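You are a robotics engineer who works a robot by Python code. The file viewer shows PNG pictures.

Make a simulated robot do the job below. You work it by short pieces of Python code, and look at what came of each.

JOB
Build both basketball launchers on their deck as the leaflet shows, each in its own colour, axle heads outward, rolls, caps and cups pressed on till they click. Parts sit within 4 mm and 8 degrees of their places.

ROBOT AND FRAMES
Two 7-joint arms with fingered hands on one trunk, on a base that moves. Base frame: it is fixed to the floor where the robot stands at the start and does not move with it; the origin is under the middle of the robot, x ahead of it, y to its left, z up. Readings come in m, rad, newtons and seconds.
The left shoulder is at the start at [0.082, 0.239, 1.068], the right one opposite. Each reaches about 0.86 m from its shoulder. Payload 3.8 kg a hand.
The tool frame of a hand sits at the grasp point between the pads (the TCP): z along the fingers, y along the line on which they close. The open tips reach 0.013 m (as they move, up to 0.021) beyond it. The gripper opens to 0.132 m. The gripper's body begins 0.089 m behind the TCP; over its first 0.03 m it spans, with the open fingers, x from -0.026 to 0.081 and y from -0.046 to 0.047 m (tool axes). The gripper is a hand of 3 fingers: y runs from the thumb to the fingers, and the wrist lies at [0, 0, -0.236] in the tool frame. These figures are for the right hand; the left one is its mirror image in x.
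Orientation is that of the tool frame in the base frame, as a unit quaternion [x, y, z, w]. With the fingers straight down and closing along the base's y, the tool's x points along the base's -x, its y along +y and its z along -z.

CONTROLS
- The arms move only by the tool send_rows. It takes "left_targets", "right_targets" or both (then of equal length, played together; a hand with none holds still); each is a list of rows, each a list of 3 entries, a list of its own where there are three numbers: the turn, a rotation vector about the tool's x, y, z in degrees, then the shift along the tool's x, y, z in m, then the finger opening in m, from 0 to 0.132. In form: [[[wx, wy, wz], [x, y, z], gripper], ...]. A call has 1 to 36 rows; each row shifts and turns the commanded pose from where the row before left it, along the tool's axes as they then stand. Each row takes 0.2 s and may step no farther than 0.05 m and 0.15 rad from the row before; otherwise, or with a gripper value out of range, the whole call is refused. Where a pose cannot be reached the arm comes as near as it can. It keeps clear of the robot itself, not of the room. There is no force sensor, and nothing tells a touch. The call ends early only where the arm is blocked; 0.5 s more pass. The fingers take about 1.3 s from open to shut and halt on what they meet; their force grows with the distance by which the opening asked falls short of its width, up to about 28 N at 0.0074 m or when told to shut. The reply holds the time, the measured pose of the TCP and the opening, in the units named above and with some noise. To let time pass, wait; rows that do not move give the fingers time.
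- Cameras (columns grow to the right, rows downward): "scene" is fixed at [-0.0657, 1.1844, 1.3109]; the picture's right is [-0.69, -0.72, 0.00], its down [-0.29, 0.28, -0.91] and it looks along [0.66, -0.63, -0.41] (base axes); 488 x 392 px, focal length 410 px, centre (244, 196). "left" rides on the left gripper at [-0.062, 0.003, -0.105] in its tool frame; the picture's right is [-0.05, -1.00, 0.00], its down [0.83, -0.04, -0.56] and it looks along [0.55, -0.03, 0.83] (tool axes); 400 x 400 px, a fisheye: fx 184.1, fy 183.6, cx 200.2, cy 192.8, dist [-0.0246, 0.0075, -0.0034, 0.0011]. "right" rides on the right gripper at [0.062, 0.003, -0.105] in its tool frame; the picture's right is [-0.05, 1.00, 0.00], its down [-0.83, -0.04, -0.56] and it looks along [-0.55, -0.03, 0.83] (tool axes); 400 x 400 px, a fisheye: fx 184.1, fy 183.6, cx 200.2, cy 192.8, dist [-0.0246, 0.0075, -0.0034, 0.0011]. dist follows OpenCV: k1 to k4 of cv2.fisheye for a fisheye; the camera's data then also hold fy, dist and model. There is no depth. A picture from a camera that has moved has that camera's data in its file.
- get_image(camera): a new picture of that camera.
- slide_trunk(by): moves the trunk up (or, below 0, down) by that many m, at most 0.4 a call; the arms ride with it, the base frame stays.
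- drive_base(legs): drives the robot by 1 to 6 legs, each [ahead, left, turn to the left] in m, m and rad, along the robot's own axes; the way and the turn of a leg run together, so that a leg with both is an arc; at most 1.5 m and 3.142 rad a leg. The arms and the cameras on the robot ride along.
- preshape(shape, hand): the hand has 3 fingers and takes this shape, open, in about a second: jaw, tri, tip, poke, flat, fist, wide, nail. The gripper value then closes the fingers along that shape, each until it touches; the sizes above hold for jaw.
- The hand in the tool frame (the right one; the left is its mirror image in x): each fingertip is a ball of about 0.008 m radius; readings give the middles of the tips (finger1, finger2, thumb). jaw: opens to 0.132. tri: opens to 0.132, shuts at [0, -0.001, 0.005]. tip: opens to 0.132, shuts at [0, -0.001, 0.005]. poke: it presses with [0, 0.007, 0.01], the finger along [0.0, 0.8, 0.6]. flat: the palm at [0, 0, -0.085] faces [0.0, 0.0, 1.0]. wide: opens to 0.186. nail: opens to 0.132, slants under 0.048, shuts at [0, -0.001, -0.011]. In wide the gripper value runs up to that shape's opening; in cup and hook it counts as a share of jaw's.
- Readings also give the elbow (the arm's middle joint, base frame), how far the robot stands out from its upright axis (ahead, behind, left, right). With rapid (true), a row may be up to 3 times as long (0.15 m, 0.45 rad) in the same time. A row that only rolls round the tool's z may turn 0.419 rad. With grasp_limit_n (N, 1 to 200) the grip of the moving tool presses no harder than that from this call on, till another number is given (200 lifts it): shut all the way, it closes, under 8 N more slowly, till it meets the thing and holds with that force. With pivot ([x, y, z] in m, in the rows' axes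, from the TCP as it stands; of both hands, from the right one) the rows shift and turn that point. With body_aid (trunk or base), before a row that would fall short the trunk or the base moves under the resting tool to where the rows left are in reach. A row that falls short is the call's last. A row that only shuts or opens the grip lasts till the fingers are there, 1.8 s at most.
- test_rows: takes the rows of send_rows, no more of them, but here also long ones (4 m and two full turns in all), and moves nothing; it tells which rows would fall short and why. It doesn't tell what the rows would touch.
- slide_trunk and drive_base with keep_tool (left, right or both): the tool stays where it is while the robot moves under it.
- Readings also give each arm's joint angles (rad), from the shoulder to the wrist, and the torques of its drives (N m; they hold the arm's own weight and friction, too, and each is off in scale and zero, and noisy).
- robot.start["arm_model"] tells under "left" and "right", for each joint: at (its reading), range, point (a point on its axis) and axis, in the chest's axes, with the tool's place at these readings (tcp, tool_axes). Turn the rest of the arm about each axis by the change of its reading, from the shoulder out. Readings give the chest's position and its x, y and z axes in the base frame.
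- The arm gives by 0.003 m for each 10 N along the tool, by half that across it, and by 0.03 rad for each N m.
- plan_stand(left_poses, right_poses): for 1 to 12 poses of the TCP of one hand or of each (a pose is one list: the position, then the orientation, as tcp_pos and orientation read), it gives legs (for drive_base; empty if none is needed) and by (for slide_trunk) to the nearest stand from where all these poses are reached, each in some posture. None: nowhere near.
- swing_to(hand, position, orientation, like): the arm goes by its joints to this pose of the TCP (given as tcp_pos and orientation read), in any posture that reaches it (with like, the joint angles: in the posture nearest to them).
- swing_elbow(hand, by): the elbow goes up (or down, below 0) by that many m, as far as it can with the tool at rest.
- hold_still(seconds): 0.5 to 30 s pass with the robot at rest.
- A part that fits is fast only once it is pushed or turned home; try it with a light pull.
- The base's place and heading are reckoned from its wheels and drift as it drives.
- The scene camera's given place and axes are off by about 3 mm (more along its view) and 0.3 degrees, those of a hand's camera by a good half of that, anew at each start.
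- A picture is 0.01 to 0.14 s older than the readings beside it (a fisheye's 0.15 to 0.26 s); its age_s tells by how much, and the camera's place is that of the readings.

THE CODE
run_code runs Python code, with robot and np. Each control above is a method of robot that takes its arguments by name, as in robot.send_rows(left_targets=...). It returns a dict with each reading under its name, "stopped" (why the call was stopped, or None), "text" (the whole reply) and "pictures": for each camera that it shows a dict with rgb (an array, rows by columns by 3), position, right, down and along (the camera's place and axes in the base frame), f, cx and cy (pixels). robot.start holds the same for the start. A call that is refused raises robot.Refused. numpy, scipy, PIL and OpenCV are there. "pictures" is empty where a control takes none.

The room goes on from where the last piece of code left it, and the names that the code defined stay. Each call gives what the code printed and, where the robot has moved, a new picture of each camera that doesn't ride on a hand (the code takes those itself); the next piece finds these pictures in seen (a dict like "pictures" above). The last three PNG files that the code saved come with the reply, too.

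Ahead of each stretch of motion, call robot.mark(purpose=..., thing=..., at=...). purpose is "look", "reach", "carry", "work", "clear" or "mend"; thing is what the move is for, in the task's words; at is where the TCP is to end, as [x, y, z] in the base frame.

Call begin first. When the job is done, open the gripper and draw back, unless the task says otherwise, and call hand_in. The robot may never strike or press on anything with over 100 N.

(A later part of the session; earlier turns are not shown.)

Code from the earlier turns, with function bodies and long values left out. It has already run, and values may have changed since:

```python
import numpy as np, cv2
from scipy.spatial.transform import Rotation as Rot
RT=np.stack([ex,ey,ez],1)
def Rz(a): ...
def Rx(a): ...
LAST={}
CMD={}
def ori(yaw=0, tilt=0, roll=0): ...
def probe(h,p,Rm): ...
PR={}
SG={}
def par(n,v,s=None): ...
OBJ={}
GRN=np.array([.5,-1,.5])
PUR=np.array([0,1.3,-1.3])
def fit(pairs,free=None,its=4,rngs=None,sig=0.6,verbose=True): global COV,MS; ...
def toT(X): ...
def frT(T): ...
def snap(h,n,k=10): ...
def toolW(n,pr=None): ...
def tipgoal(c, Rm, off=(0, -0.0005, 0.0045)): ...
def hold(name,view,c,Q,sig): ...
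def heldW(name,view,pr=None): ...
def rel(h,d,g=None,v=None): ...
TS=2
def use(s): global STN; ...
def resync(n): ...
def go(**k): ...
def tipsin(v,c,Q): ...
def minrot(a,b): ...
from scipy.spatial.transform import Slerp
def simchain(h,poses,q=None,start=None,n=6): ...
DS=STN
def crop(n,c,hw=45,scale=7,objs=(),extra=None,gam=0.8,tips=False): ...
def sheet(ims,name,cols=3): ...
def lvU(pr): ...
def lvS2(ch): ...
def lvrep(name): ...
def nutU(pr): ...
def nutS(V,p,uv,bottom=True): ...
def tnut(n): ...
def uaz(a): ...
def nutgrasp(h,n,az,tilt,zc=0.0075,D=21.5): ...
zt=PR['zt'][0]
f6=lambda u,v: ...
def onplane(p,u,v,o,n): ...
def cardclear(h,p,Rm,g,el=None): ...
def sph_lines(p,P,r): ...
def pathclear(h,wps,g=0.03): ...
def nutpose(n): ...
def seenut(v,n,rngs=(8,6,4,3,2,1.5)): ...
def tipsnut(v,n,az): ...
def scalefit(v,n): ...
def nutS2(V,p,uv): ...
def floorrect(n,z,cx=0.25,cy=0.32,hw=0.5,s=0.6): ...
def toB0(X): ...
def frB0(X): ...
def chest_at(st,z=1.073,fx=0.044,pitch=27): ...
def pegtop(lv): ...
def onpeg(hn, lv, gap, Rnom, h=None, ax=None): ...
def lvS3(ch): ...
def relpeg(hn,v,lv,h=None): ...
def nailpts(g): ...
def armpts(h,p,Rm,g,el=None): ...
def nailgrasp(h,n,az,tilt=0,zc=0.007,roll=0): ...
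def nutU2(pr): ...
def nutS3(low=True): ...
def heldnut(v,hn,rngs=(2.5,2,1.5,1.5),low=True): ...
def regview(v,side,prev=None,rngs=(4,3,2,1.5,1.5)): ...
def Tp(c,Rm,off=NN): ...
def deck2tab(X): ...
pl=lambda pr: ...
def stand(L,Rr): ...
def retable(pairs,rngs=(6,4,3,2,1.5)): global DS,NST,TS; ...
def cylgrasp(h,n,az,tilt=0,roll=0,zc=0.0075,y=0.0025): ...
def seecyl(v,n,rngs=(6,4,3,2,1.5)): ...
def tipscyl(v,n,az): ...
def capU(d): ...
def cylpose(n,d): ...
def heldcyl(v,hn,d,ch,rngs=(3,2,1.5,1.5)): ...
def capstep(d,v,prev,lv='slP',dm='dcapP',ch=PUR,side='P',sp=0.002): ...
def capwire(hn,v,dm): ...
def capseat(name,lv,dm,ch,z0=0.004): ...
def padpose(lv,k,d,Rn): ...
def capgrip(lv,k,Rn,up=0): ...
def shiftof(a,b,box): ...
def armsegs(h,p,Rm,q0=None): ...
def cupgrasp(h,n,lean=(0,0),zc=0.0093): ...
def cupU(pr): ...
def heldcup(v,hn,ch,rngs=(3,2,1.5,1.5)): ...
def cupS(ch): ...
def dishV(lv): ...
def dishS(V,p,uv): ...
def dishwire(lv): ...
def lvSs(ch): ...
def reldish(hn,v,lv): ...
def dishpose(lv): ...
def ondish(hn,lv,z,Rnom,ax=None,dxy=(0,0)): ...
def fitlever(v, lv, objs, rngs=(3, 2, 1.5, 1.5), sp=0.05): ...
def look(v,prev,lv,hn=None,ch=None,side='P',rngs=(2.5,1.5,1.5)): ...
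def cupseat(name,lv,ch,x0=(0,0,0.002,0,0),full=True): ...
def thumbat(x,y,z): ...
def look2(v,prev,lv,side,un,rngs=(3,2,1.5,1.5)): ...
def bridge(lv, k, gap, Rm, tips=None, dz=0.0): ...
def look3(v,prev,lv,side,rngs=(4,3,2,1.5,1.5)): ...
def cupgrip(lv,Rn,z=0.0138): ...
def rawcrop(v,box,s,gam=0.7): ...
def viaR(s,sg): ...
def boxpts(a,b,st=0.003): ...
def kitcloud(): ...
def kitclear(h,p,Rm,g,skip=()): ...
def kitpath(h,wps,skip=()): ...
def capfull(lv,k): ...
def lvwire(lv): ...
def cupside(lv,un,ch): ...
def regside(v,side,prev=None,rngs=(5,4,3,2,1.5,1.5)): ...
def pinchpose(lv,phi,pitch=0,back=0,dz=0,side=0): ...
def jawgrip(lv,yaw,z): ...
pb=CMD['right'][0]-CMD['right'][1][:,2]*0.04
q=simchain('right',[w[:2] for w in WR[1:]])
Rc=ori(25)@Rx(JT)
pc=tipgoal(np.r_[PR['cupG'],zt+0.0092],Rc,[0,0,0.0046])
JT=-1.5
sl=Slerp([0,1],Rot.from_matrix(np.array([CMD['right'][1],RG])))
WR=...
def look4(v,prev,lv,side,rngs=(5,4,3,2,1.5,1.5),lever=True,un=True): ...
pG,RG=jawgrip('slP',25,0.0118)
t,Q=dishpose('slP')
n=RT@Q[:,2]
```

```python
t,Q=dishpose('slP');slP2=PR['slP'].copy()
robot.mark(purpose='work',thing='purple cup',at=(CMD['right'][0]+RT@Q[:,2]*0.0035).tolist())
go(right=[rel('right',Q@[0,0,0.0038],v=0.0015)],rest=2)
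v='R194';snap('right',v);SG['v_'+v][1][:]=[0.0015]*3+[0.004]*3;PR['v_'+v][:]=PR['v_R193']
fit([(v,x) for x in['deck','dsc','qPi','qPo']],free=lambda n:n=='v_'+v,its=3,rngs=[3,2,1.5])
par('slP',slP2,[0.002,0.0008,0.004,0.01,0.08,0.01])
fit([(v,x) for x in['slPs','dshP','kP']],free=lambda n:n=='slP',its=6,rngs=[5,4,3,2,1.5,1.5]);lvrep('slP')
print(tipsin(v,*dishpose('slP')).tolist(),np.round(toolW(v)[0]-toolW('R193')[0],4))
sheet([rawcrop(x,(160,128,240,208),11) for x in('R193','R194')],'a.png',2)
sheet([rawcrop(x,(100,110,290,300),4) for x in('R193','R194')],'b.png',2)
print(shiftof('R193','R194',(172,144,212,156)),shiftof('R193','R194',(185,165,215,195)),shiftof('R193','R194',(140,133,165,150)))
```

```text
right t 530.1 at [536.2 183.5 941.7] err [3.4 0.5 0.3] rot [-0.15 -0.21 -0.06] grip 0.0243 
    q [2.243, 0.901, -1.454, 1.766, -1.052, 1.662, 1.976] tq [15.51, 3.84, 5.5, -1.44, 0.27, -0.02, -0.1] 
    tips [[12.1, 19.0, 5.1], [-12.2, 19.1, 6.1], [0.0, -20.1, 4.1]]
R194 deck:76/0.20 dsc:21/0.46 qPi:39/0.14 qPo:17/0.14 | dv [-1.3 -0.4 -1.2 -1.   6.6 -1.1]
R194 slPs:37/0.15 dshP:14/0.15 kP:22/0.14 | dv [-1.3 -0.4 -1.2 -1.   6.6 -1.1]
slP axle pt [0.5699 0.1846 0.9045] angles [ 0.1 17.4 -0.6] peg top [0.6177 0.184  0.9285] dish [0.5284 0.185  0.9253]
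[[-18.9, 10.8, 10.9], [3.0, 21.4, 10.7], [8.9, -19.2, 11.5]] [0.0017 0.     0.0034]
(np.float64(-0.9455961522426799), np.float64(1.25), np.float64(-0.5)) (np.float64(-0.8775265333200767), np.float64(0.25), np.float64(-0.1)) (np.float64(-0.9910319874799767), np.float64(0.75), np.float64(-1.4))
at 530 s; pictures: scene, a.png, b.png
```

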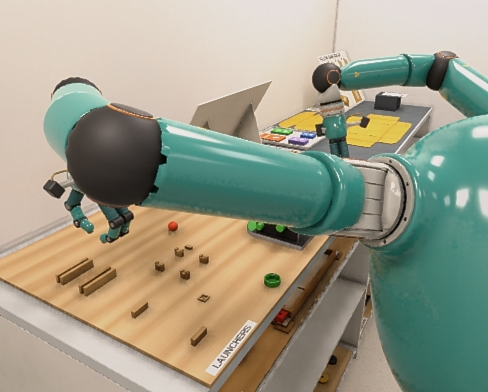

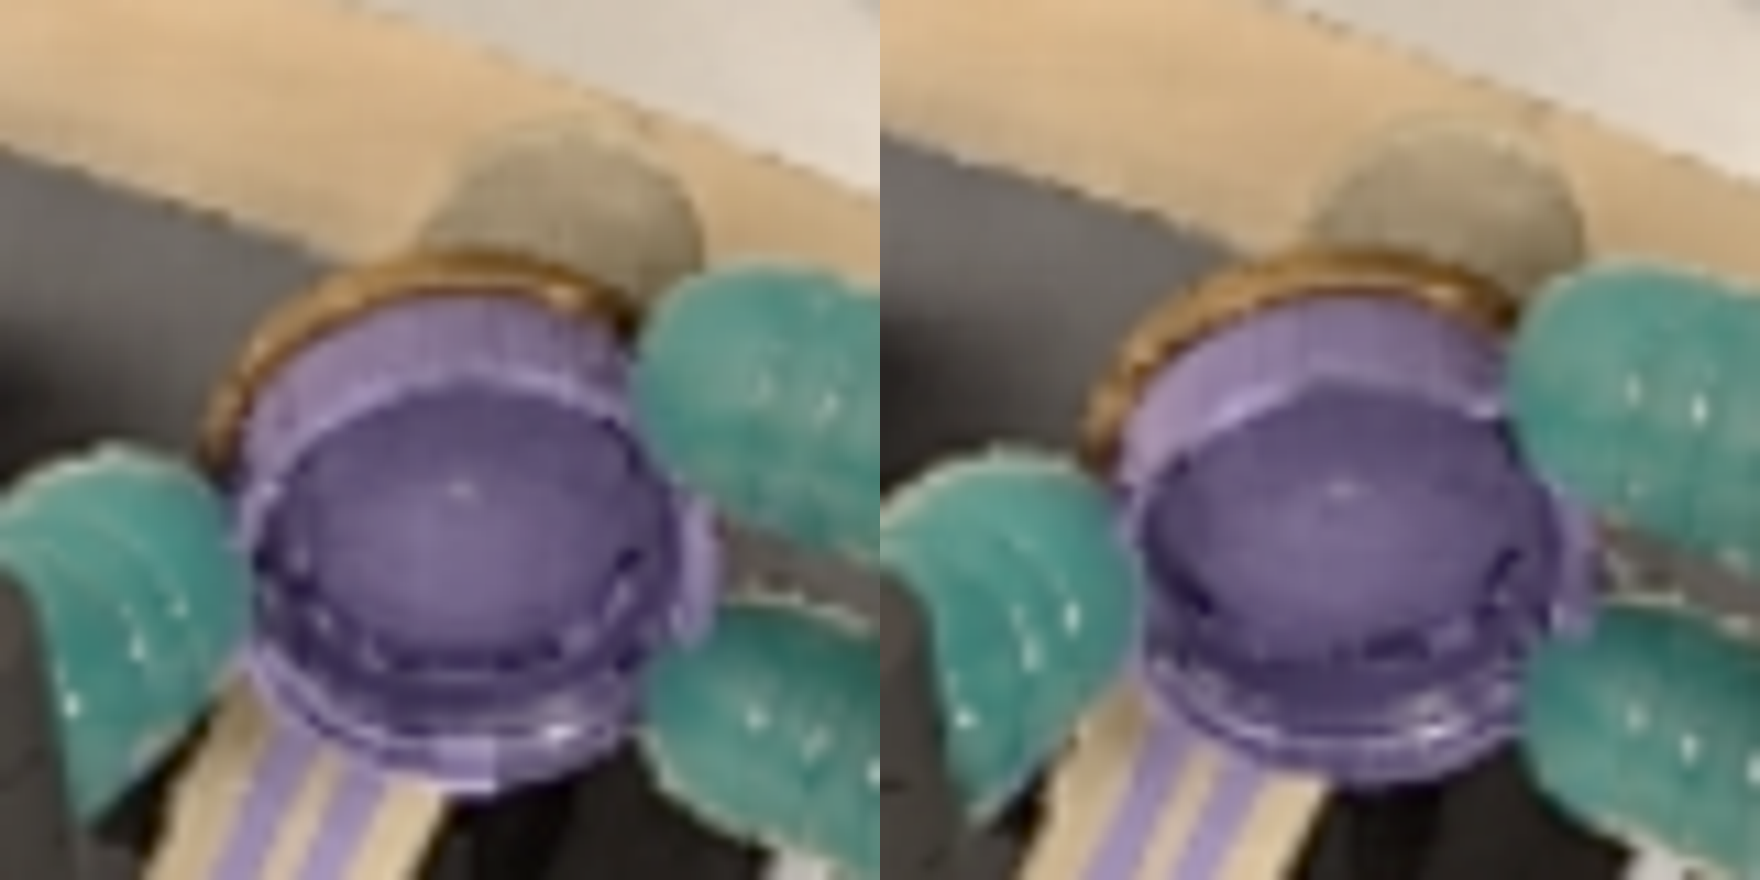

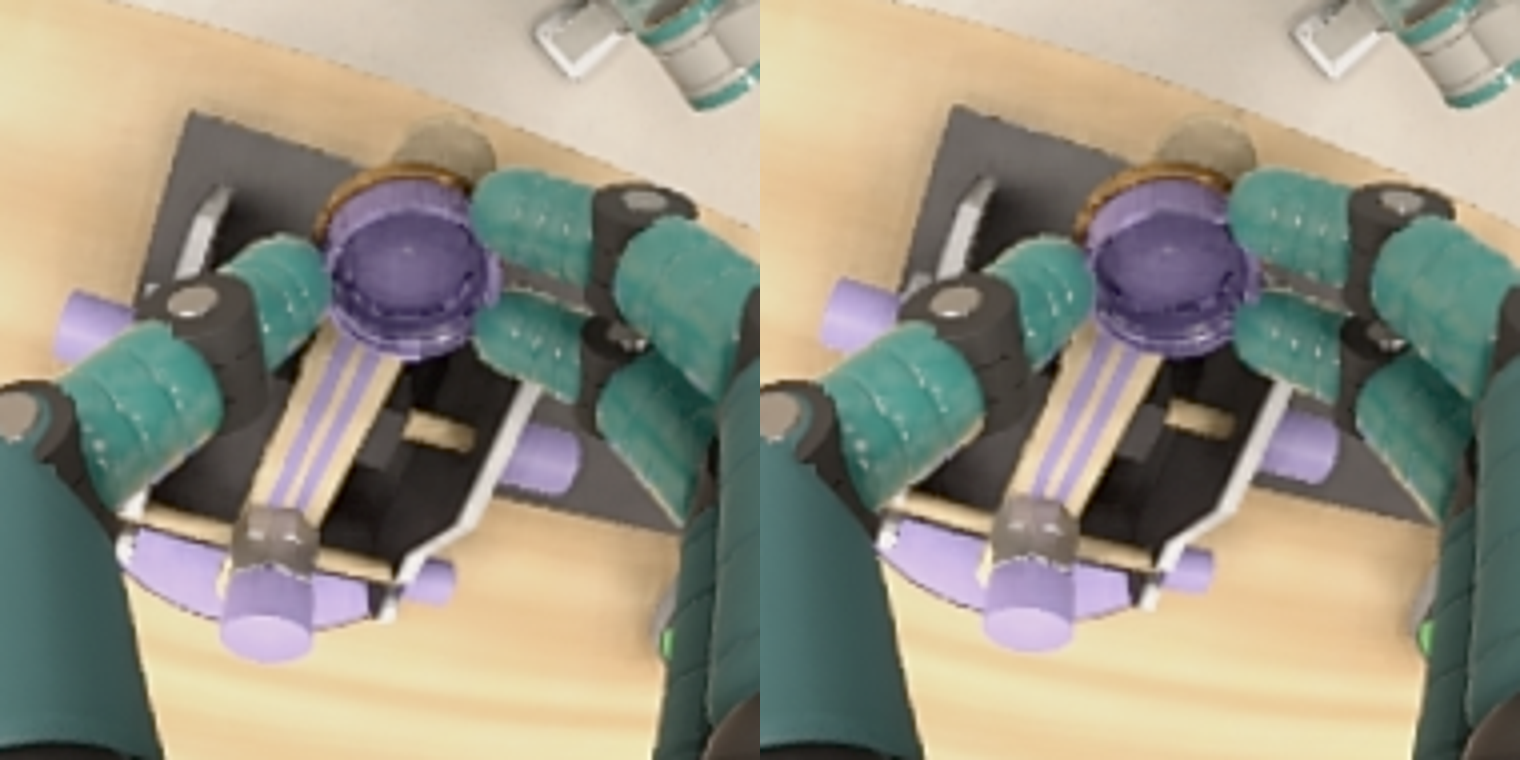

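```python
par('slP',slP2,[0.0005,0.0015,0.0003,0.005,0.01,0.015]);t,Q=dishpose('slP')
go(right=[rel('right',Q@[-0.0003,0.0003,-0.0042],v=0.0015)],rest=0,quiet=True)
robot.mark(purpose='clear',thing='purple cup',at=(CMD['right'][0]+RT@Q[:,2]*0.02).tolist())
go(grip={'right':0.036},rest=0,quiet=True)
look4('R195','R193','slP','P',rngs=(3,2,1.5,1.5),un=False)
w1=rel('right',Q@[0,0,0.022],v=0.012);w2=(frT([0.535,0.26,0.98]),None,None)
use(TS);Rc=ori(25)@Rx(JT);pc=tipgoal(np.r_[PR['cupG'],zt+0.0092],Rc,[0,0,0.0046])
WR=[w1,w2,(frT([0.53,0.47,0.975]),Rc,0.04),(pc+RT@[0,-0.012,0.06],Rc,0.042),(pc+[0,0,0.02],Rc,0.042,0.015)]
use(DS);kitpath('right',WR);use(TS)
if go(right=WR,test=True):
    robot.mark(purpose='reach',thing='green cup',at=pc.tolist())
    go(right=WR,rest=3)
    snap('right','R196')
    par('cupG0',PR['cupG'],0.005)
    OBJ['cupG0']=(['cupG0','dcu2'],lambda pr:cupU(pr)+np.r_[pr['cupG0'],zt+pr['dcu2'][2]],cupS(GRN))
    fit([('R196','cupG0')],free=lambda n:n=='cupG0',its=6,rngs=[8,6,4,3,2,1.5]);print(PR['cupG0'],tipsin('R196',np.r_[PR['cupG0'],zt],Rz(25)).tolist())
    sheet([crop('R196',np.r_[PR['cupG0'],zt],hw=44,scale=10,objs=['cupG0'],tips=True),crop('R196',np.r_[PR['cupG0'],zt],hw=146,scale=3)],'b.png',2)
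```

```text
R195 deck:73/0.22 dsc:25/0.49 qPi:45/0.17 qPo:13/0.14 | dv [-0.8 -0.8 -1.5 -0.8  7.8 -1.8]
R195 slPs:40/0.15 dshP:17/0.20 kP:23/0.23 | dv [-0.8 -0.8 -1.5 -0.8  7.8 -1.8]
slP axle pt [0.5691 0.1841 0.9028] angles [ 0.8 15.5 -0.5] peg top [0.6161 0.1834 0.9284] dish [0.5269 0.1842 0.9222]
tips [[-20.9, 17.4, 10.6], [1.1, 28.2, 10.9], [11.5, -25.3, 10.7]]
right [0.537 0.183 0.959] [(2.8, 'slPcup'), (10.5, 'Po'), (11.5, 'slP')]
right [0.535 0.26  0.98 ] [(13.7, 'slPcup'), (28.2, 'slP'), (34.1, 'Pi')]
right [0.526 0.464 0.975] [(27.3, 'slGcup'), (41.1, 'slG'), (51.3, 'Go')]
right [0.52  0.566 0.933] [(42.0, 'Go'), (43.1, 'slGcup'), (47.9, 'hG')]
right [0.519 0.578 0.893] [(20.5, 'table'), (63.0, 'hG'), (78.7, 'Go')]
18 rows: ['every row is in reach']
right t 536.4 at [526.8 584.7 896.2] err [1.2 0.6 2.7] rot [ 0.24 -0.51  0.13] grip 0.0416 
    q [2.576, -0.089, -1.443, 1.396, -1.145, 1.288, 2.566] tq [10.97, 10.34, 4.88, -2.6, 0.09, -0.1, -0.03] 
    tips [[12.8, 28.7, 4.2], [-12.2, 29.4, 5.2], [-0.6, -29.5, 4.1]]
R196 cupG0:55/0.15 | dv [0. 0. 0. 0. 0. 0.]
[0.5269 0.5832] [[-11.6, 29.8, 32.2], [13.5, 30.6, 31.5], [2.0, -28.3, 31.0]]
at 536 s; pictures: scene, a.png, b.png
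```

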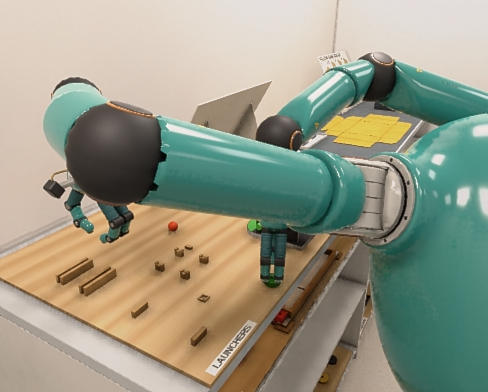

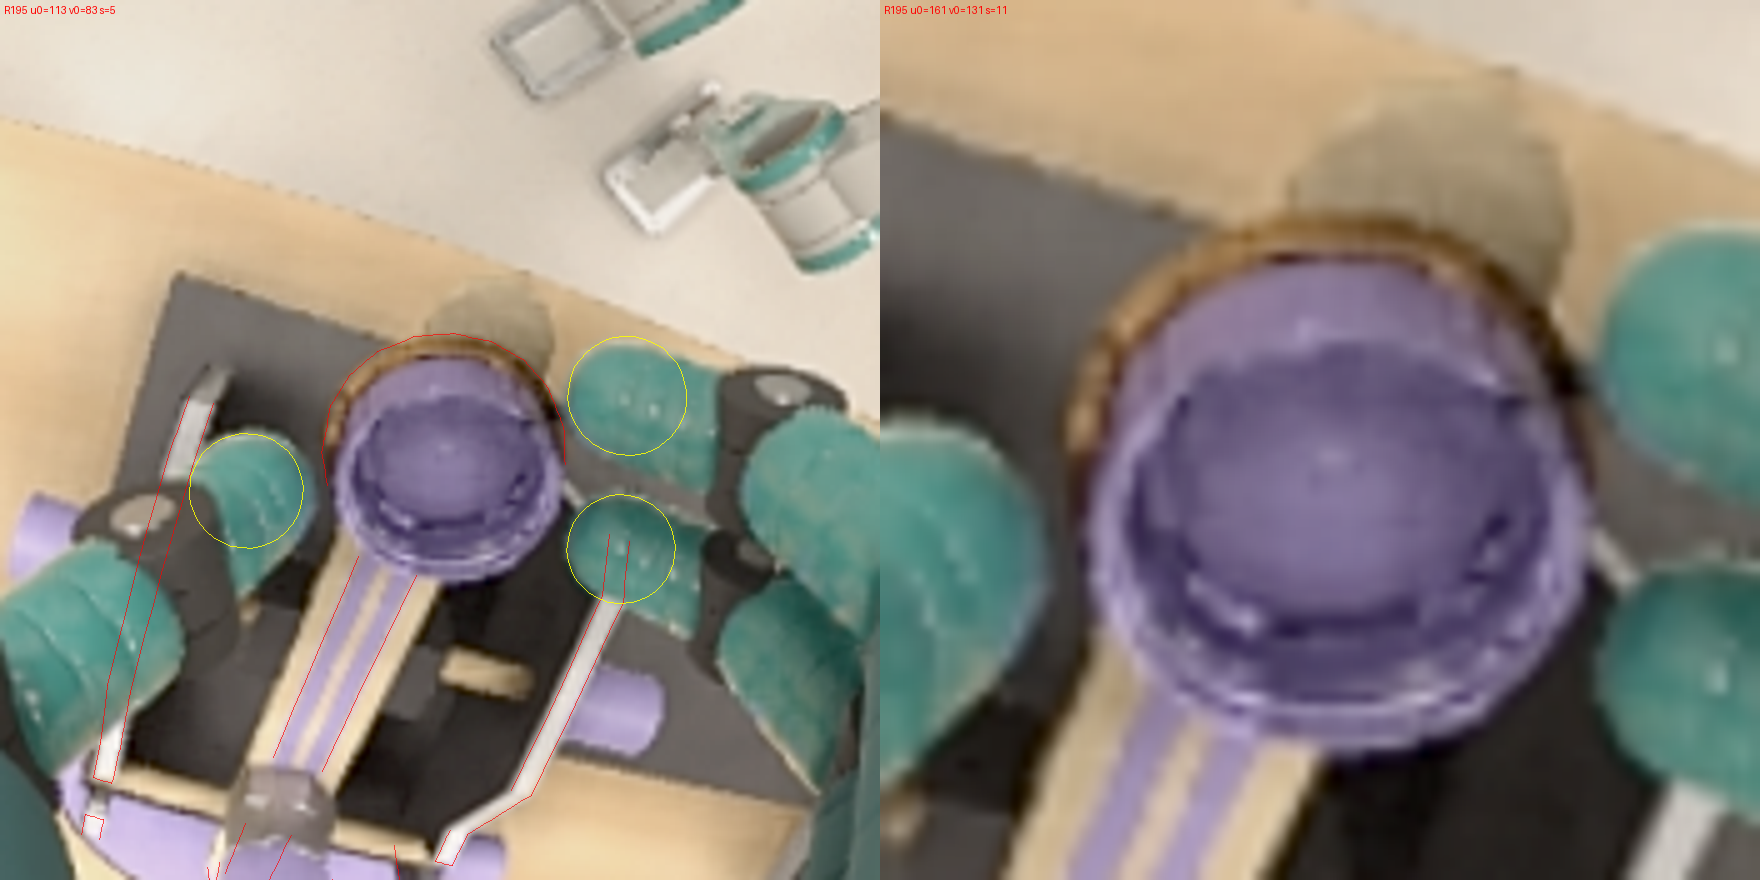

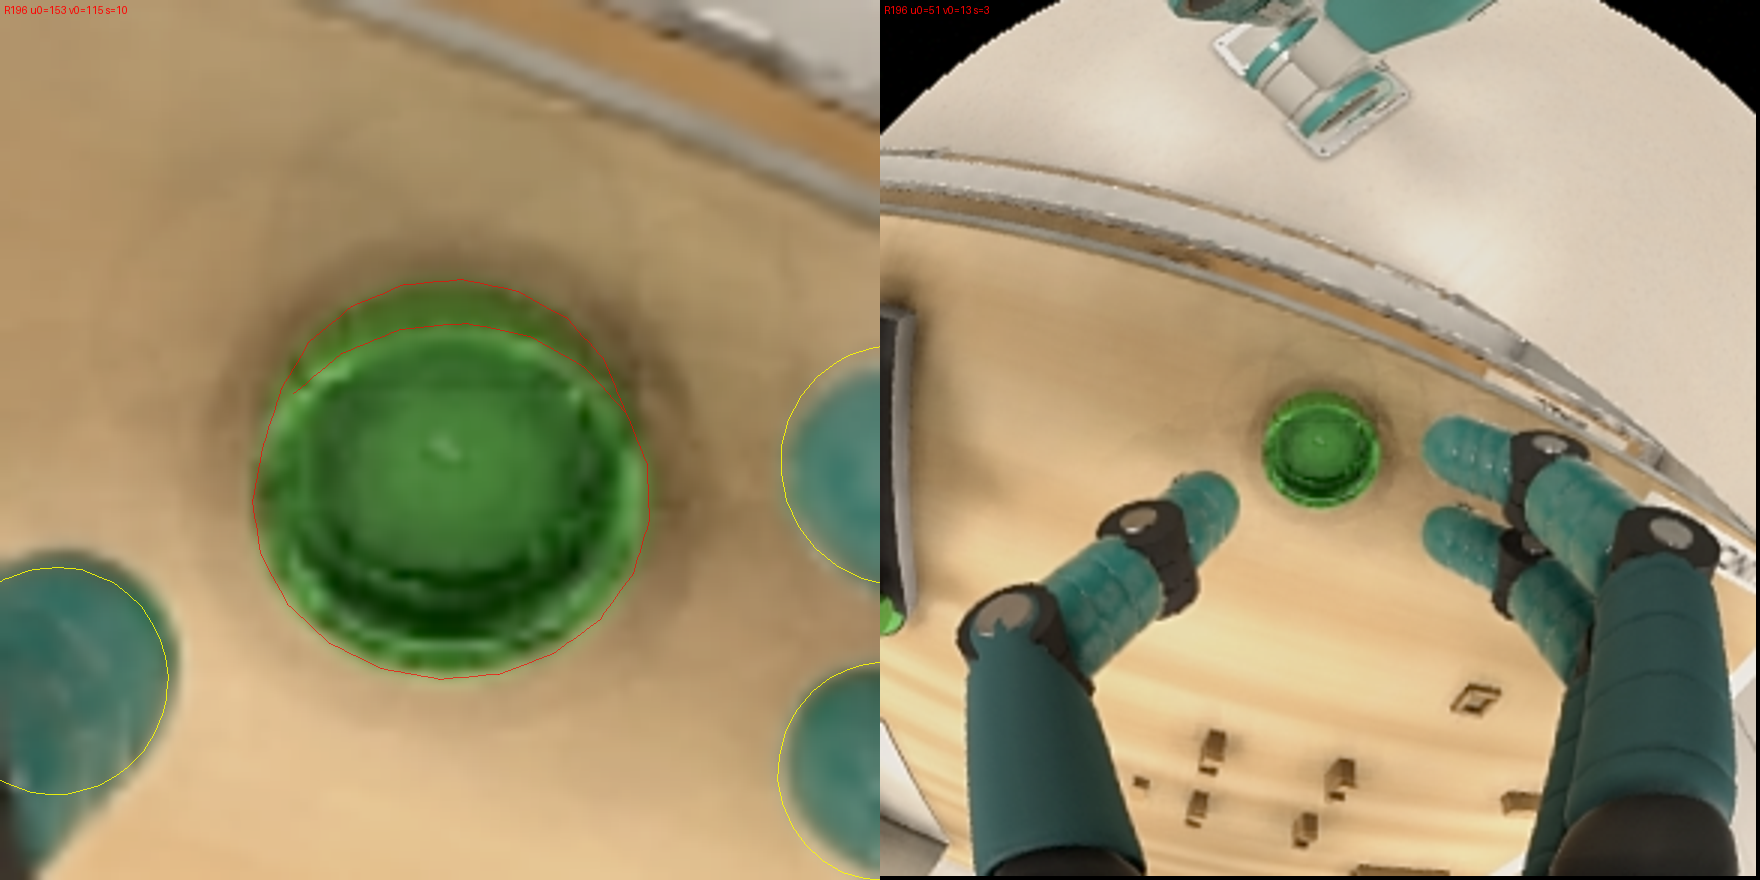

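```python
d=Rz(25)@np.array([-0.0013,-0.0016,0])
go(right=[rel('right',d+[0,0,-0.012],g=0.037,v=0.007),rel('right',d+[0,0,-0.0214],g=0.034,v=0.004)],rest=2)
snap('right','R197')
fit([('R197','cupG0')],free=lambda n:n=='cupG0',its=4,rngs=[4,3,2,1.5]);print(PR['cupG0'],tipsin('R197',np.r_[PR['cupG0'],zt],Rz(25)).tolist())
def depthfit(v,o):
    SG['v_'+v][1][:]=[0.004]*3+[0.0015]*3;fit([(v,o)],free=lambda n:n=='v_'+v,its=3,rngs=[2,1.5,1.5]);print('by size:',tipsin(v,np.r_[PR[o],zt],Rz(25)).tolist(),np.round(COV['v_'+v]*1000,1))
depthfit('R197','cupG0')
sheet([crop('R197',np.r_[PR['cupG0'],zt],hw=55,scale=8,objs=['cupG0'],tips=True),crop('R197',np.r_[PR['cupG0'],zt],hw=55,scale=8)],'b.png',2)
```

```text
right t 538.1 at [526.  581.9 874.2] err [ 0.8 -0.2  2.1] rot [ 0.24 -0.51  0.13] grip 0.0357 
    q [2.548, -0.099, -1.48, 1.415, -1.171, 1.251, 2.58] tq [10.94, 9.1, 4.71, -1.61, 0.09, -0.12, -0.09] 
    tips [[11.9, 25.5, 4.9], [-11.9, 25.5, 4.8], [-0.4, -25.7, 4.1]]
R197 cupG0:38/0.20 | dv [0. 0. 0. 0. 0. 0.]
[0.5262 0.5832] [[-12.2, 24.3, 9.9], [11.6, 24.3, 10.3], [0.2, -26.9, 9.6]]
R197 cupG0:40/0.13 | dv [ 0.2  0.1 -0.5  0.  -0.   0. ]
by size: [[-11.9, 24.2, 9.4], [11.9, 24.3, 9.8], [0.5, -27.0, 9.0]] [0.3 0.3 0.6 1.5 1.5 1.5]
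at 538 s; pictures: scene, b.png
```

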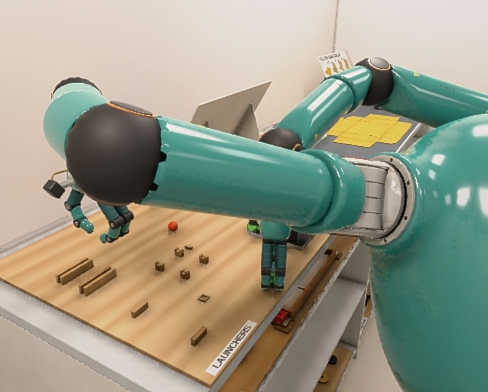

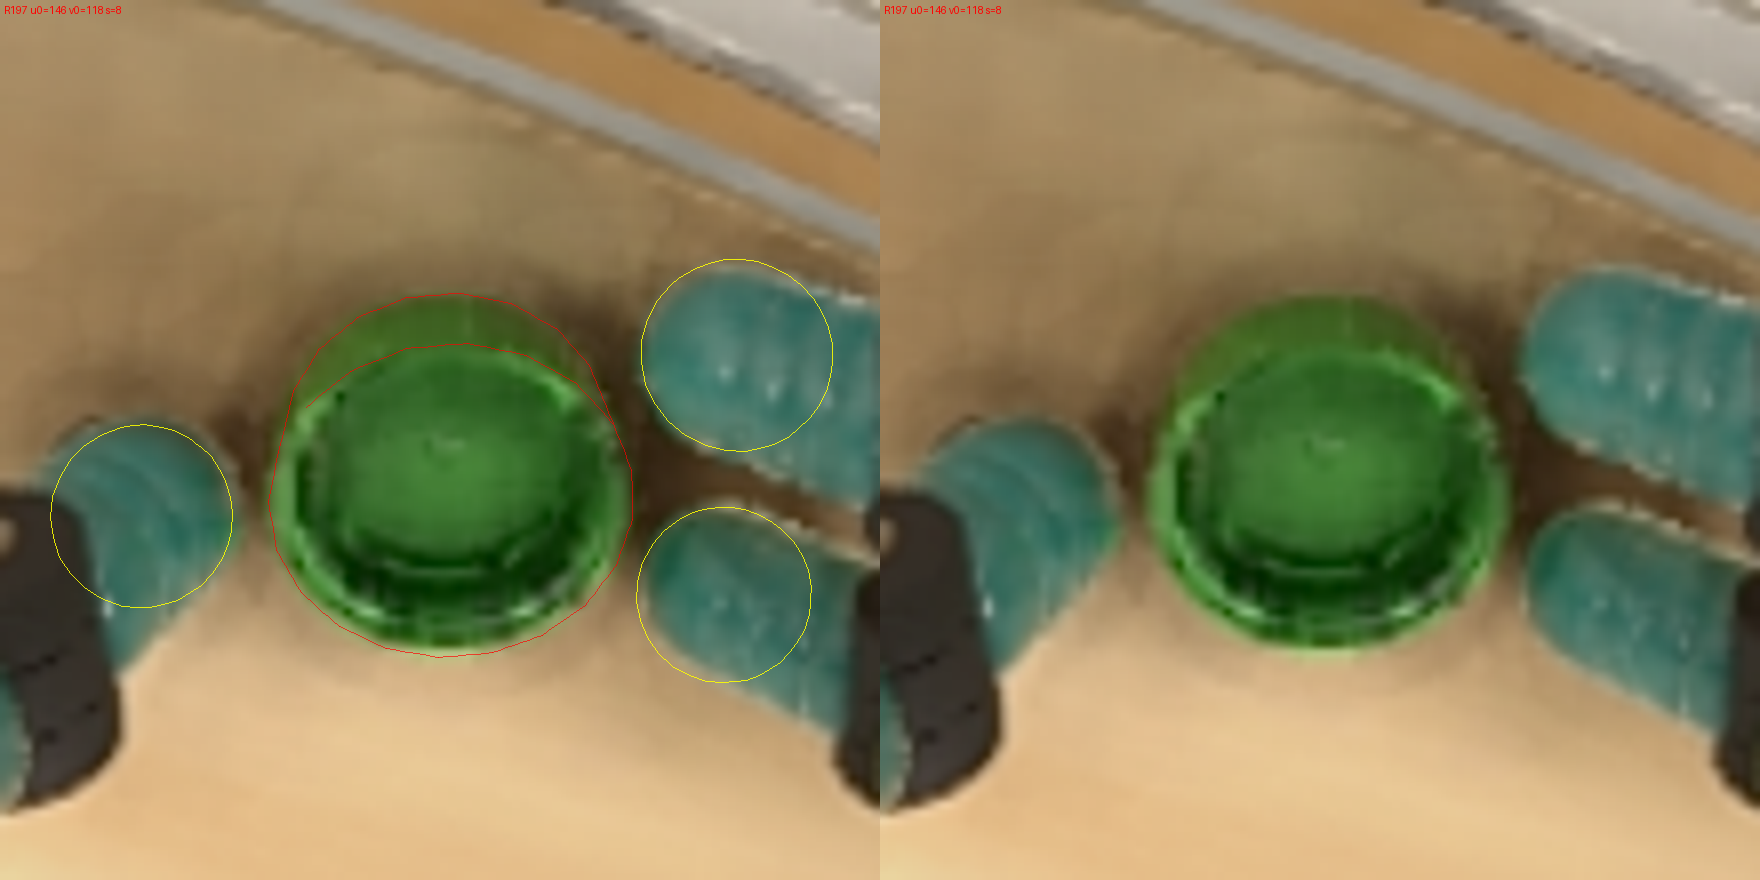

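```python
go(grip={'right':0.0},rest=1,grasp_limit_n=5)
snap('right','R198');PR['v_R198'][:]=PR['v_R197']
hold('hg','R198',np.r_[PR['cupG0'],zt+PR['dcu2'][2]],np.eye(3),[0.0015,0.0015,0.001,0.02,0.02,0.001])
o=heldcup('R198','hg',GRN)
T=tipsin('R198',*heldW('hg','R198'))
crop('R198',np.r_[PR['cupG0'],zt],hw=55,scale=8,objs=[o],tips=True).save('b.png')
if T[:,2].max()<-1 and LAST['right_grip_width']>0.018:
    w1=rel('right',[0,0,0.016],v=0.008);w2=rel('right',[0,-0.03,0.075])
    use(DS);pD,RD=ondish('hg','slG',0.018,Rc);pE,_=ondish('hg','slG',0.003,Rc)
    sl=Slerp([0,1],Rot.from_matrix(np.array([CMD['right'][1],RD])))
    WR=[w1,w2,(frT([0.533,0.47,0.972]),sl(0.5).as_matrix(),None),(pD+[0,0,0.010],RD,None),(pD,RD,None,0.006)]
    robot.mark(purpose='carry',thing='green cup',at=pE.tolist())
    go(right=WR,rest=3)
    cupseat('uG','slG',GRN,(0.0,0.0,0.0026,0.0,0),full=False)
    look4('R199',None,'slG','G',un=False)
    o=heldcup('R199','hg',GRN);reldish('hg','R199','slG')
    t,Q=dishpose('slG');sheet([crop('R199',t,hw=40,scale=11,gam=0.65,objs=['dshG',o],extra=dishwire('slG')),crop('R199',t,hw=40,scale=11,gam=0.65)],'c.png',2)
```

```text
right t 539.3 at [526.2 581.8 874.4] err [ 1.  -0.4  2.3] rot [ 0.24 -0.51  0.13] grip 0.0247 
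    q [2.55, -0.098, -1.48, 1.415, -1.171, 1.251, 2.58] tq [10.74, 8.87, 4.93, -2.06, 0.13, -0.15, -0.09] 
    tips [[12.0, 20.2, 5.1], [-13.0, 20.9, 5.5], [0.4, -21.3, 4.5]]
R198 hg@R198:24/0.15 | dv [ 0.2  0.1 -0.5  0.  -0.   0. ]
hg [-0.1  2.4  1.7] axis in tool [-0.6  1.5] [ 0.4  0.3  0.7 16.3 17.9  1. ] [[-18.6, 11.1, -3.0], [3.8, 22.4, -3.2], [9.6, -21.6, -3.4]]
right t 542.2 at [538.  393.  955.1] err [ 1.3 -0.9  2.1] rot [ 0.06 -0.4   0.12] grip 0.0244 
    q [2.405, 0.382, -1.412, 1.573, -0.965, 1.566, 2.285] tq [14.96, 5.42, 5.27, -2.21, 0.31, 0.01, -0.04] 
    tips [[12.0, 20.2, 5.1], [-12.3, 19.8, 5.3], [0.4, -21.3, 4.5]]
R199 deck:73/0.20 dsc:39/0.35 qGi:16/0.07 qGo:39/0.20 | dv [-1.5  0.2  0.2  1.2  5.9 -4.1]
R199 slGs:33/0.11 dshG:17/0.34 kG:21/0.26 | dv [-1.5  0.2  0.2  1.2  5.9 -4.1]
slG axle pt [0.5682 0.396  0.9033] angles [-0.7 15.8  0. ] peg top [0.6153 0.3964 0.9287] dish [0.5261 0.3962 0.923 ]
tips [[-19.0, 10.4, 29.3], [2.9, 20.8, 29.6], [9.8, -21.6, 29.2]]
R199 hg@R199:19/0.15 | dv [-1.5  0.2  0.2  1.2  5.9 -4.1]
hg [-0.   2.   1.4] axis in tool [-0.4  1.4] [ 0.4  0.3  0.7 17.9 19.2  1. ] [[-18.6, 11.5, -3.4], [3.5, 21.4, -3.4], [9.5, -21.2, -3.7]]
cup underside from dish centre (plank top) [-0.  -0.6 20.8] tilt [-0.8 -0.3] tips [[-19.0, 10.4, 29.3], [2.9, 20.8, 29.6], [9.8, -21.6, 29.2]]
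at 542 s; pictures: scene, b.png, a.png, c.png
```

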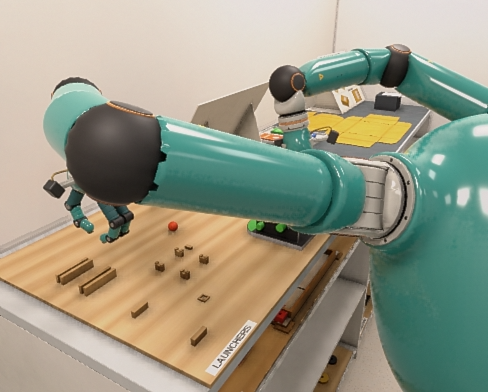

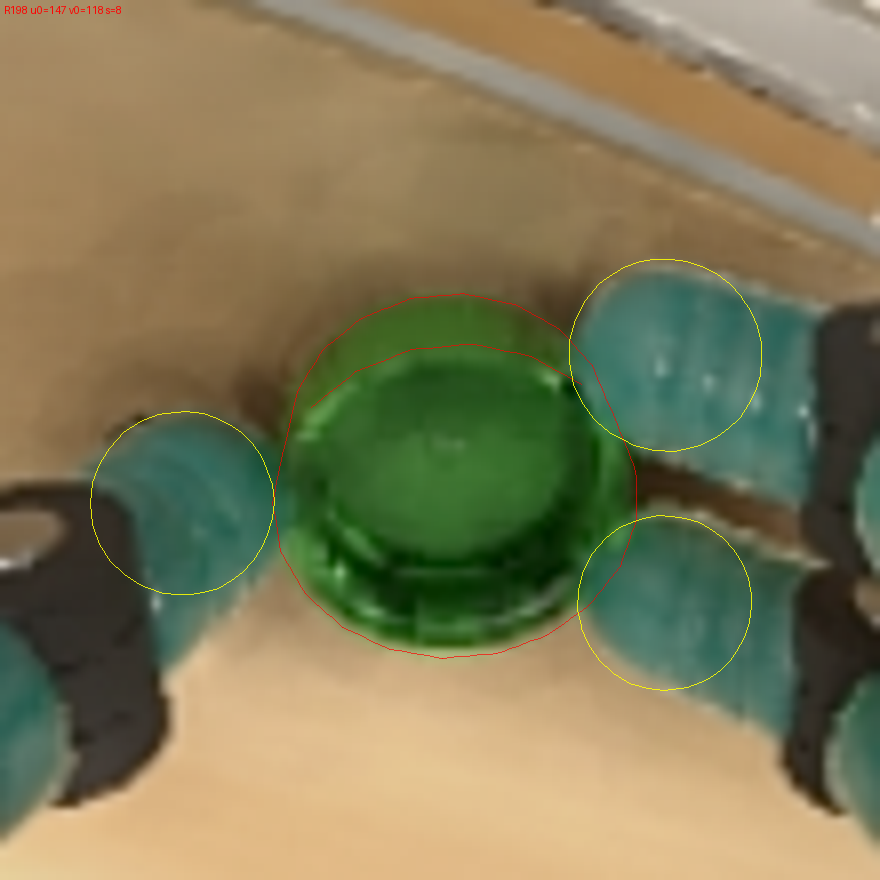

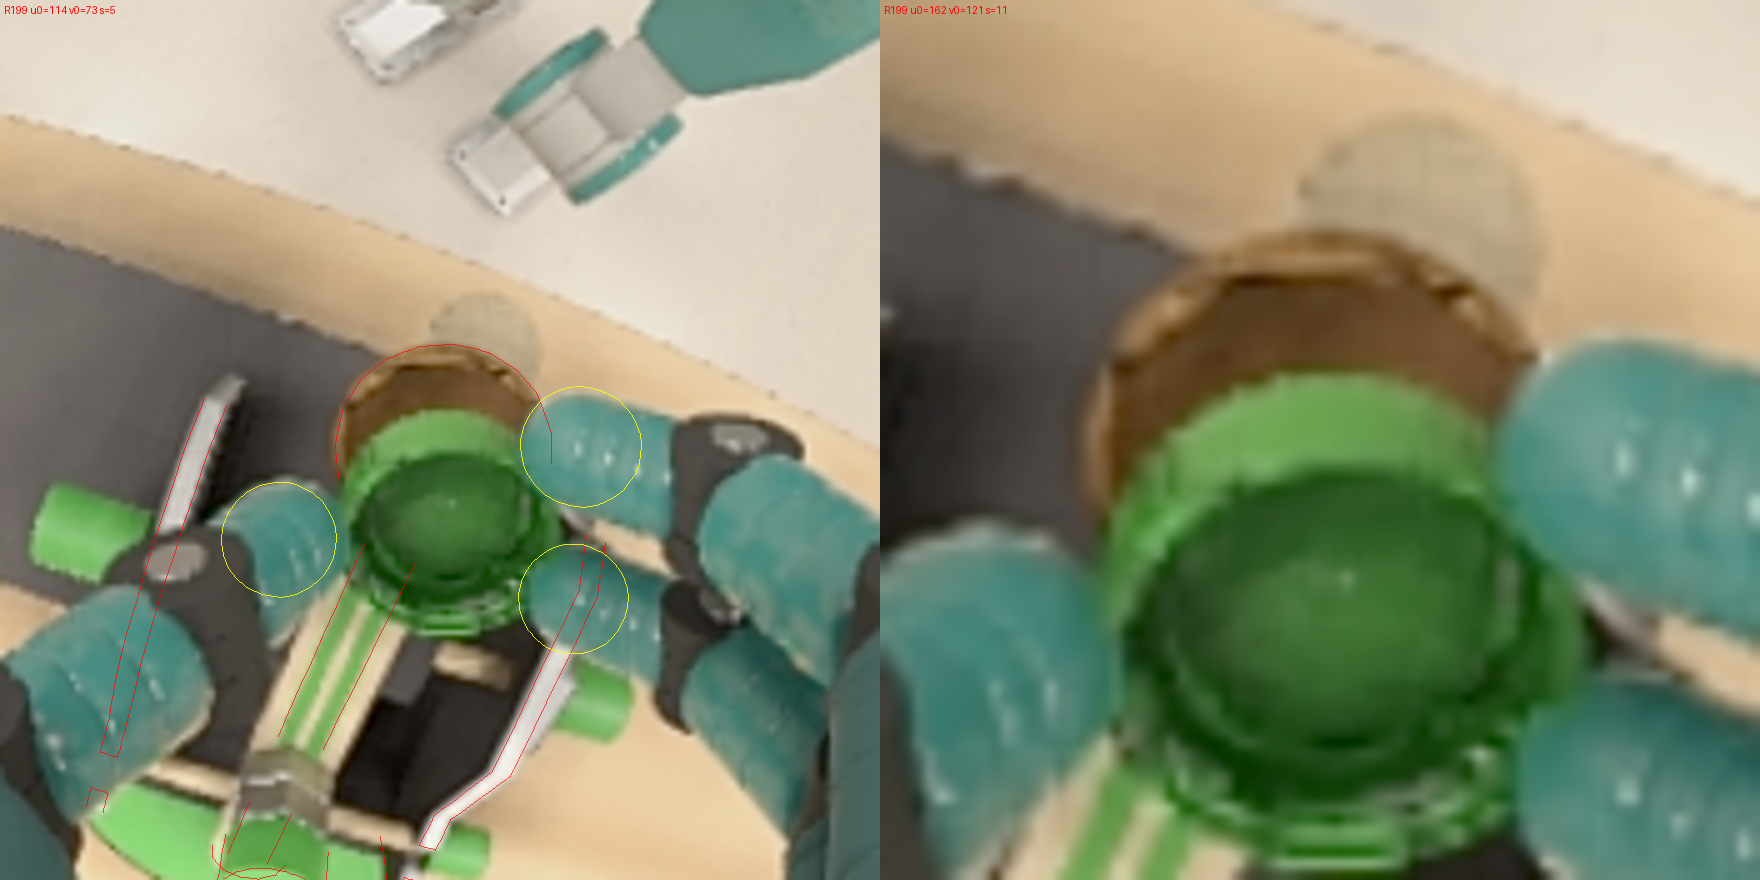

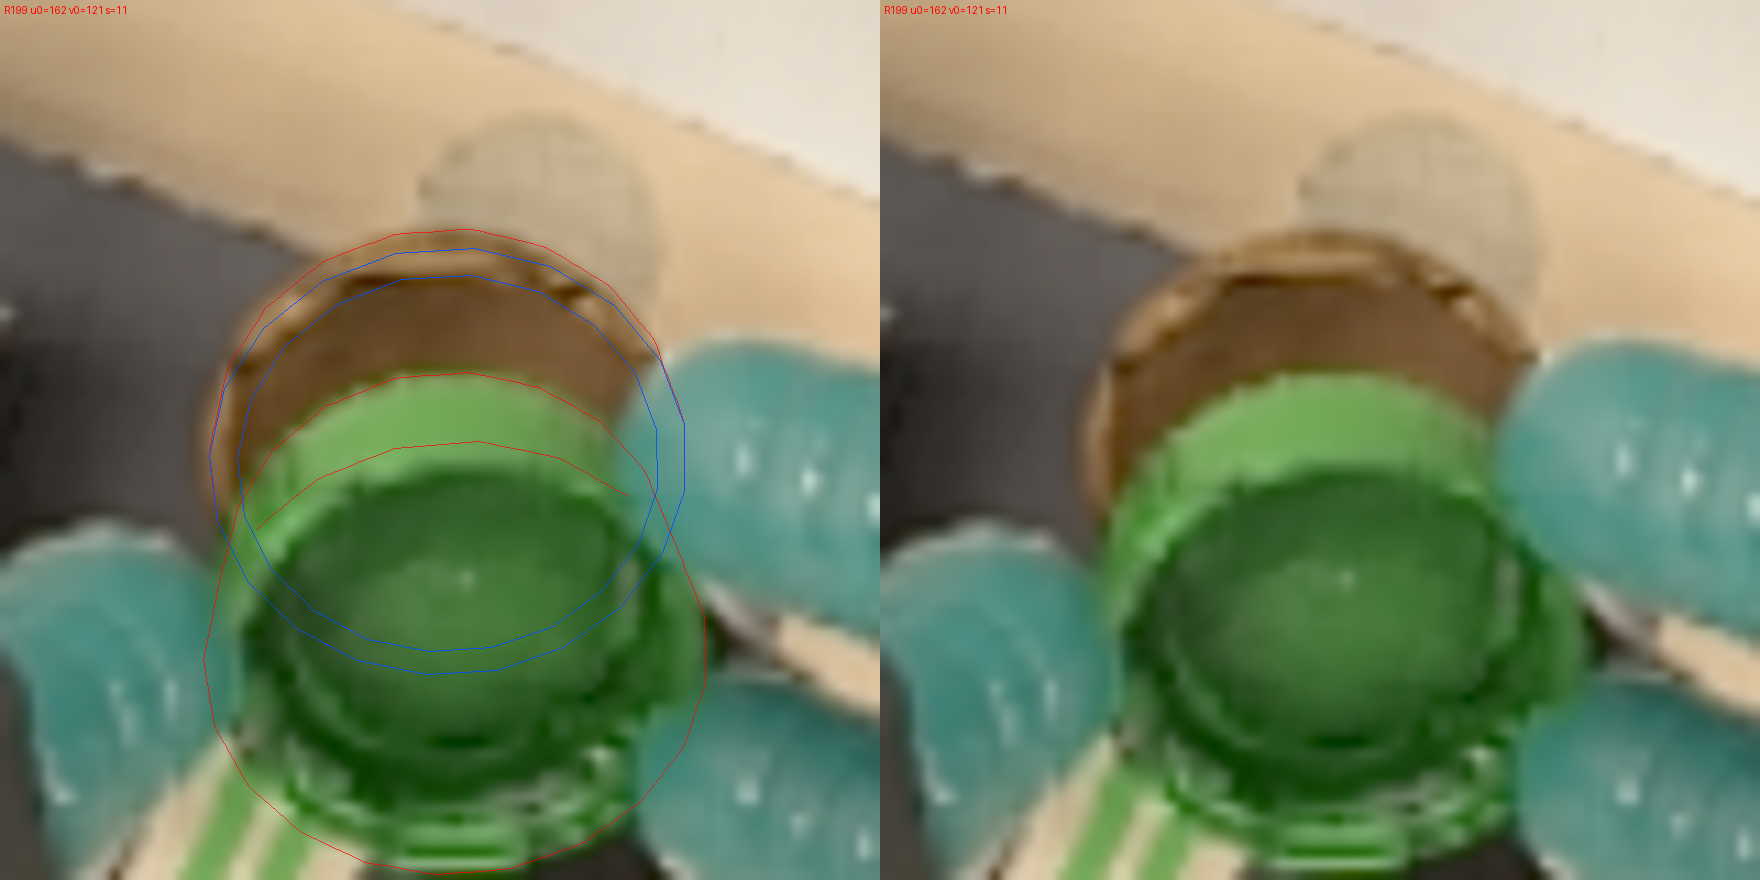

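```python
resync('R199')
p1,R1=ondish('hg','slG',0.012,CMD['right'][1],dxy=(-0.0002,-0.0002));p2,_=ondish('hg','slG',0.0072,CMD['right'][1],dxy=(-0.0002,-0.0002))
go(right=[(p1,R1,None,0.005),(p2,R1,None,0.003)],rest=3)
look4('R200','R199','slG','G',un=False,rngs=(3,2,1.5,1.5))
o=heldcup('R200','hg',GRN);reldish('hg','R200','slG')
t,Q=dishpose('slG');sheet([crop('R200',t,hw=40,scale=11,gam=0.65,objs=['dshG',o],extra=dishwire('slG')),crop('R200',t,hw=40,scale=11,gam=0.65)],'a.png',2)
```

```text
resync right [536.6 394.1 955.5] d [-0.2  0.2  2.6] [ 0.17 -0.1  -0.03]
right t 543.9 at [535.4 393.6 941.7] err [ 2.5 -0.8 -0.8] rot [-0.12 -0.71  0.13] grip 0.0244 
    q [2.388, 0.374, -1.428, 1.588, -0.979, 1.546, 2.295] tq [14.39, 5.99, 5.22, -2.01, 0.35, -0.02, -0.19] 
    tips [[12.0, 20.2, 5.1], [-12.3, 19.8, 5.3], [0.4, -21.3, 4.5]]
R200 deck:68/0.12 dsc:34/0.40 qGi:17/0.08 qGo:40/0.18 | dv [-1.7 -0.7 -0.1  2.2  4.7 -1.9]
R200 slGs:39/0.13 dshG:15/0.17 kG:20/0.19 | dv [-1.7 -0.7 -0.1  2.2  4.7 -1.9]
slG axle pt [0.5679 0.396  0.9032] angles [-0.6 15.5  0.1] peg top [0.6149 0.3964 0.9287] dish [0.5257 0.3961 0.9227]
tips [[-18.6, 11.3, 15.9], [3.4, 21.7, 16.0], [10.3, -20.8, 15.7]]
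R200 hg@R200:19/0.19 | dv [-1.7 -0.7 -0.1  2.2  4.7 -1.9]
hg [-0.1  2.   1.6] axis in tool [-0.7  1.4] [ 0.4  0.3  0.8 17.6 16.6  1. ] [[-18.7, 11.4, -3.2], [3.5, 21.4, -3.1], [9.5, -21.2, -3.5]]
cup underside from dish centre (plank top) [0.4 0.3 7.1] tilt [-0.1  0.2] tips [[-18.6, 11.3, 15.9], [3.4, 21.7, 16.0], [10.3, -20.8, 15.7]]
at 544 s; pictures: scene, a.png
```

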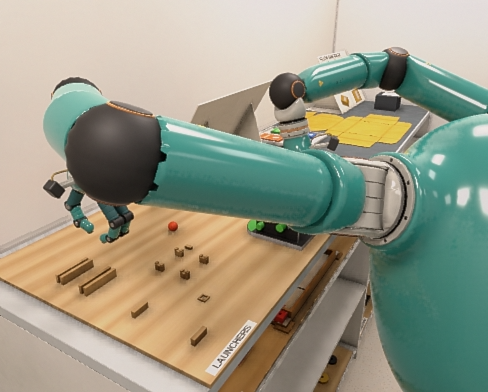

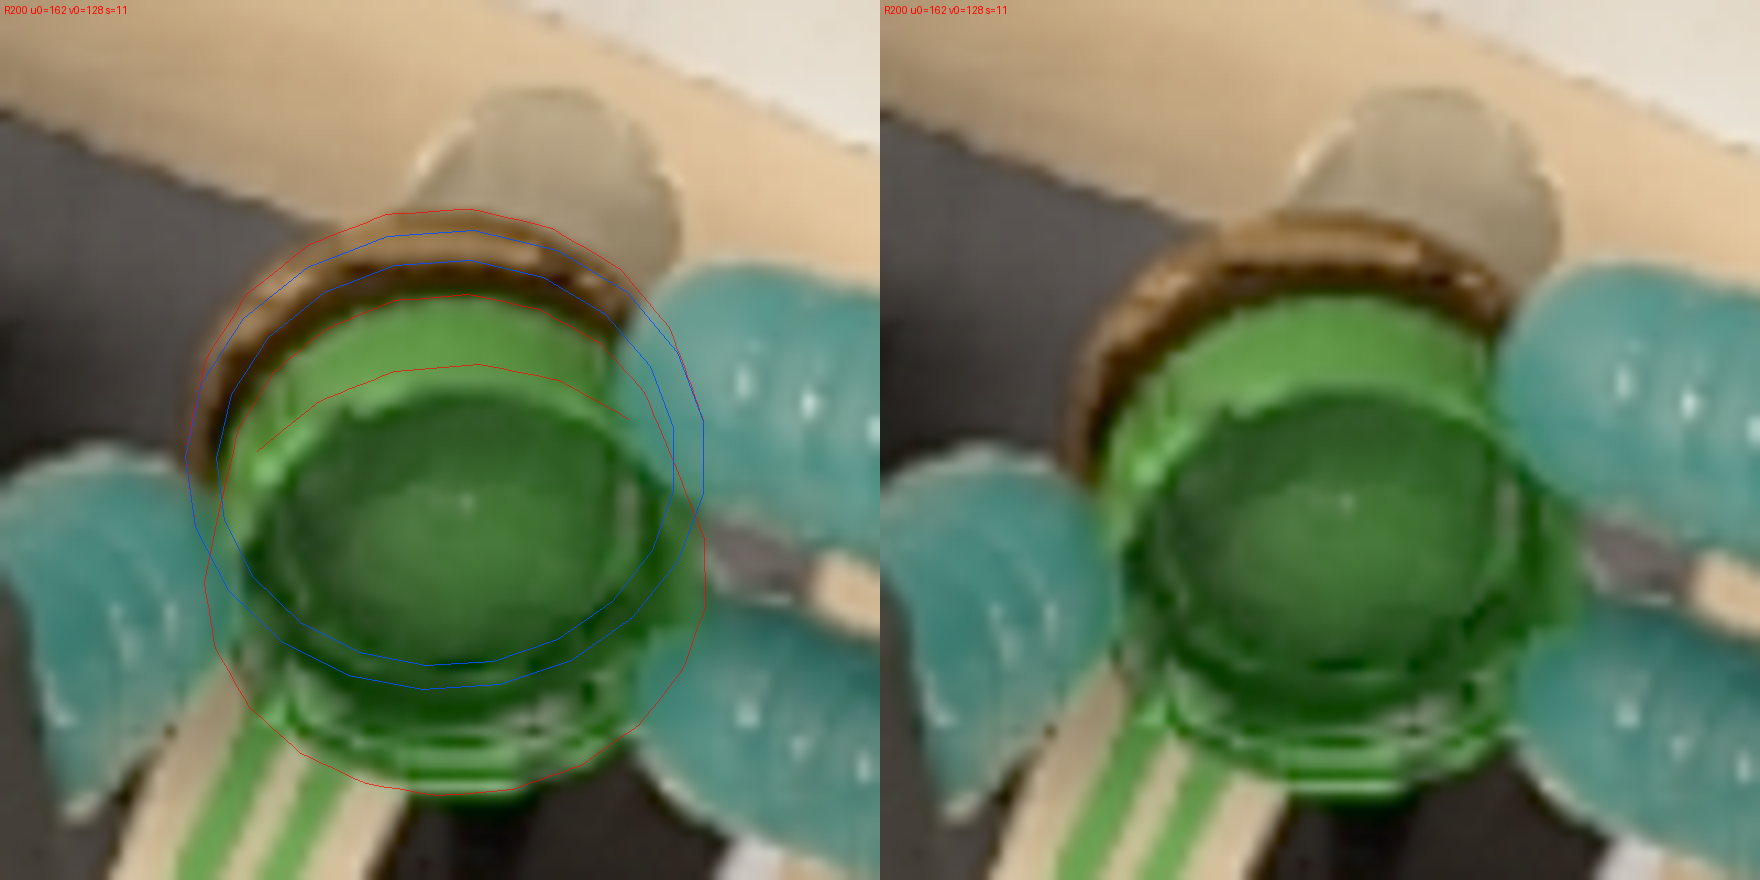

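```python
t,Q=dishpose('slG')
go(right=[rel('right',Q@[-0.0006,-0.0004,-0.0015],v=0.0015),rel('right',Q@[-0.0007,-0.0004,-0.0055],v=0.0015)],rest=3)
look4('R201','R200','slG','G',un=False,rngs=(3,2,1.5,1.5))
o=heldcup('R201','hg',GRN);reldish('hg','R201','slG')
t,Q=dishpose('slG');sheet([crop('R201',t,hw=40,scale=11,gam=0.65,objs=['dshG',o],extra=dishwire('slG')),crop('R201',t,hw=40,scale=11,gam=0.65)],'a.png',2)
```

```text
right t 545.8 at [531.7 394.1 936.6] err [ 1.   0.1 -0.7] rot [-0.12 -0.71  0.13] grip 0.0249 
    q [2.381, 0.375, -1.433, 1.604, -0.986, 1.534, 2.302] tq [14.77, 5.44, 5.23, -1.39, 0.22, -0.04, -0.03] 
    tips [[11.8, 19.0, 5.2], [-12.3, 19.8, 5.3], [0.4, -21.3, 4.5]]
R201 deck:65/0.16 dsc:31/0.41 qGi:11/0.14 qGo:44/0.15 | dv [-0.9 -0.1  0.3  2.1  5.6 -2. ]
R201 slGs:44/0.13 dshG:11/0.40 kG:24/0.59 | dv [-0.9 -0.1  0.3  2.1  5.6 -2. ]
slG axle pt [0.5685 0.3961 0.9031] angles [-0.6 11.2  0.8] peg top [0.6134 0.397  0.9321] dish [0.5249 0.3956 0.9194]
tips [[-17.8, 10.9, 14.6], [3.6, 22.0, 13.2], [9.9, -20.5, 12.4]]
R201 hg@R201:17/0.14 | dv [-0.9 -0.1  0.3  2.1  5.6 -2. ]
hg [-0.5  1.7  1.3] axis in tool [-0.2  1.2] [ 0.4  0.3  0.8 17.1 19.1  1. ] [[-18.5, 10.6, -3.6], [3.0, 21.5, -3.6], [8.9, -21.1, -3.7]]
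cup underside from dish centre (plank top) [0.2 0.6 4.8] tilt [ 3.9 -0.4] tips [[-17.8, 10.9, 14.6], [3.6, 22.0, 13.2], [9.9, -20.5, 12.4]]
at 546 s; pictures: scene, a.png
```

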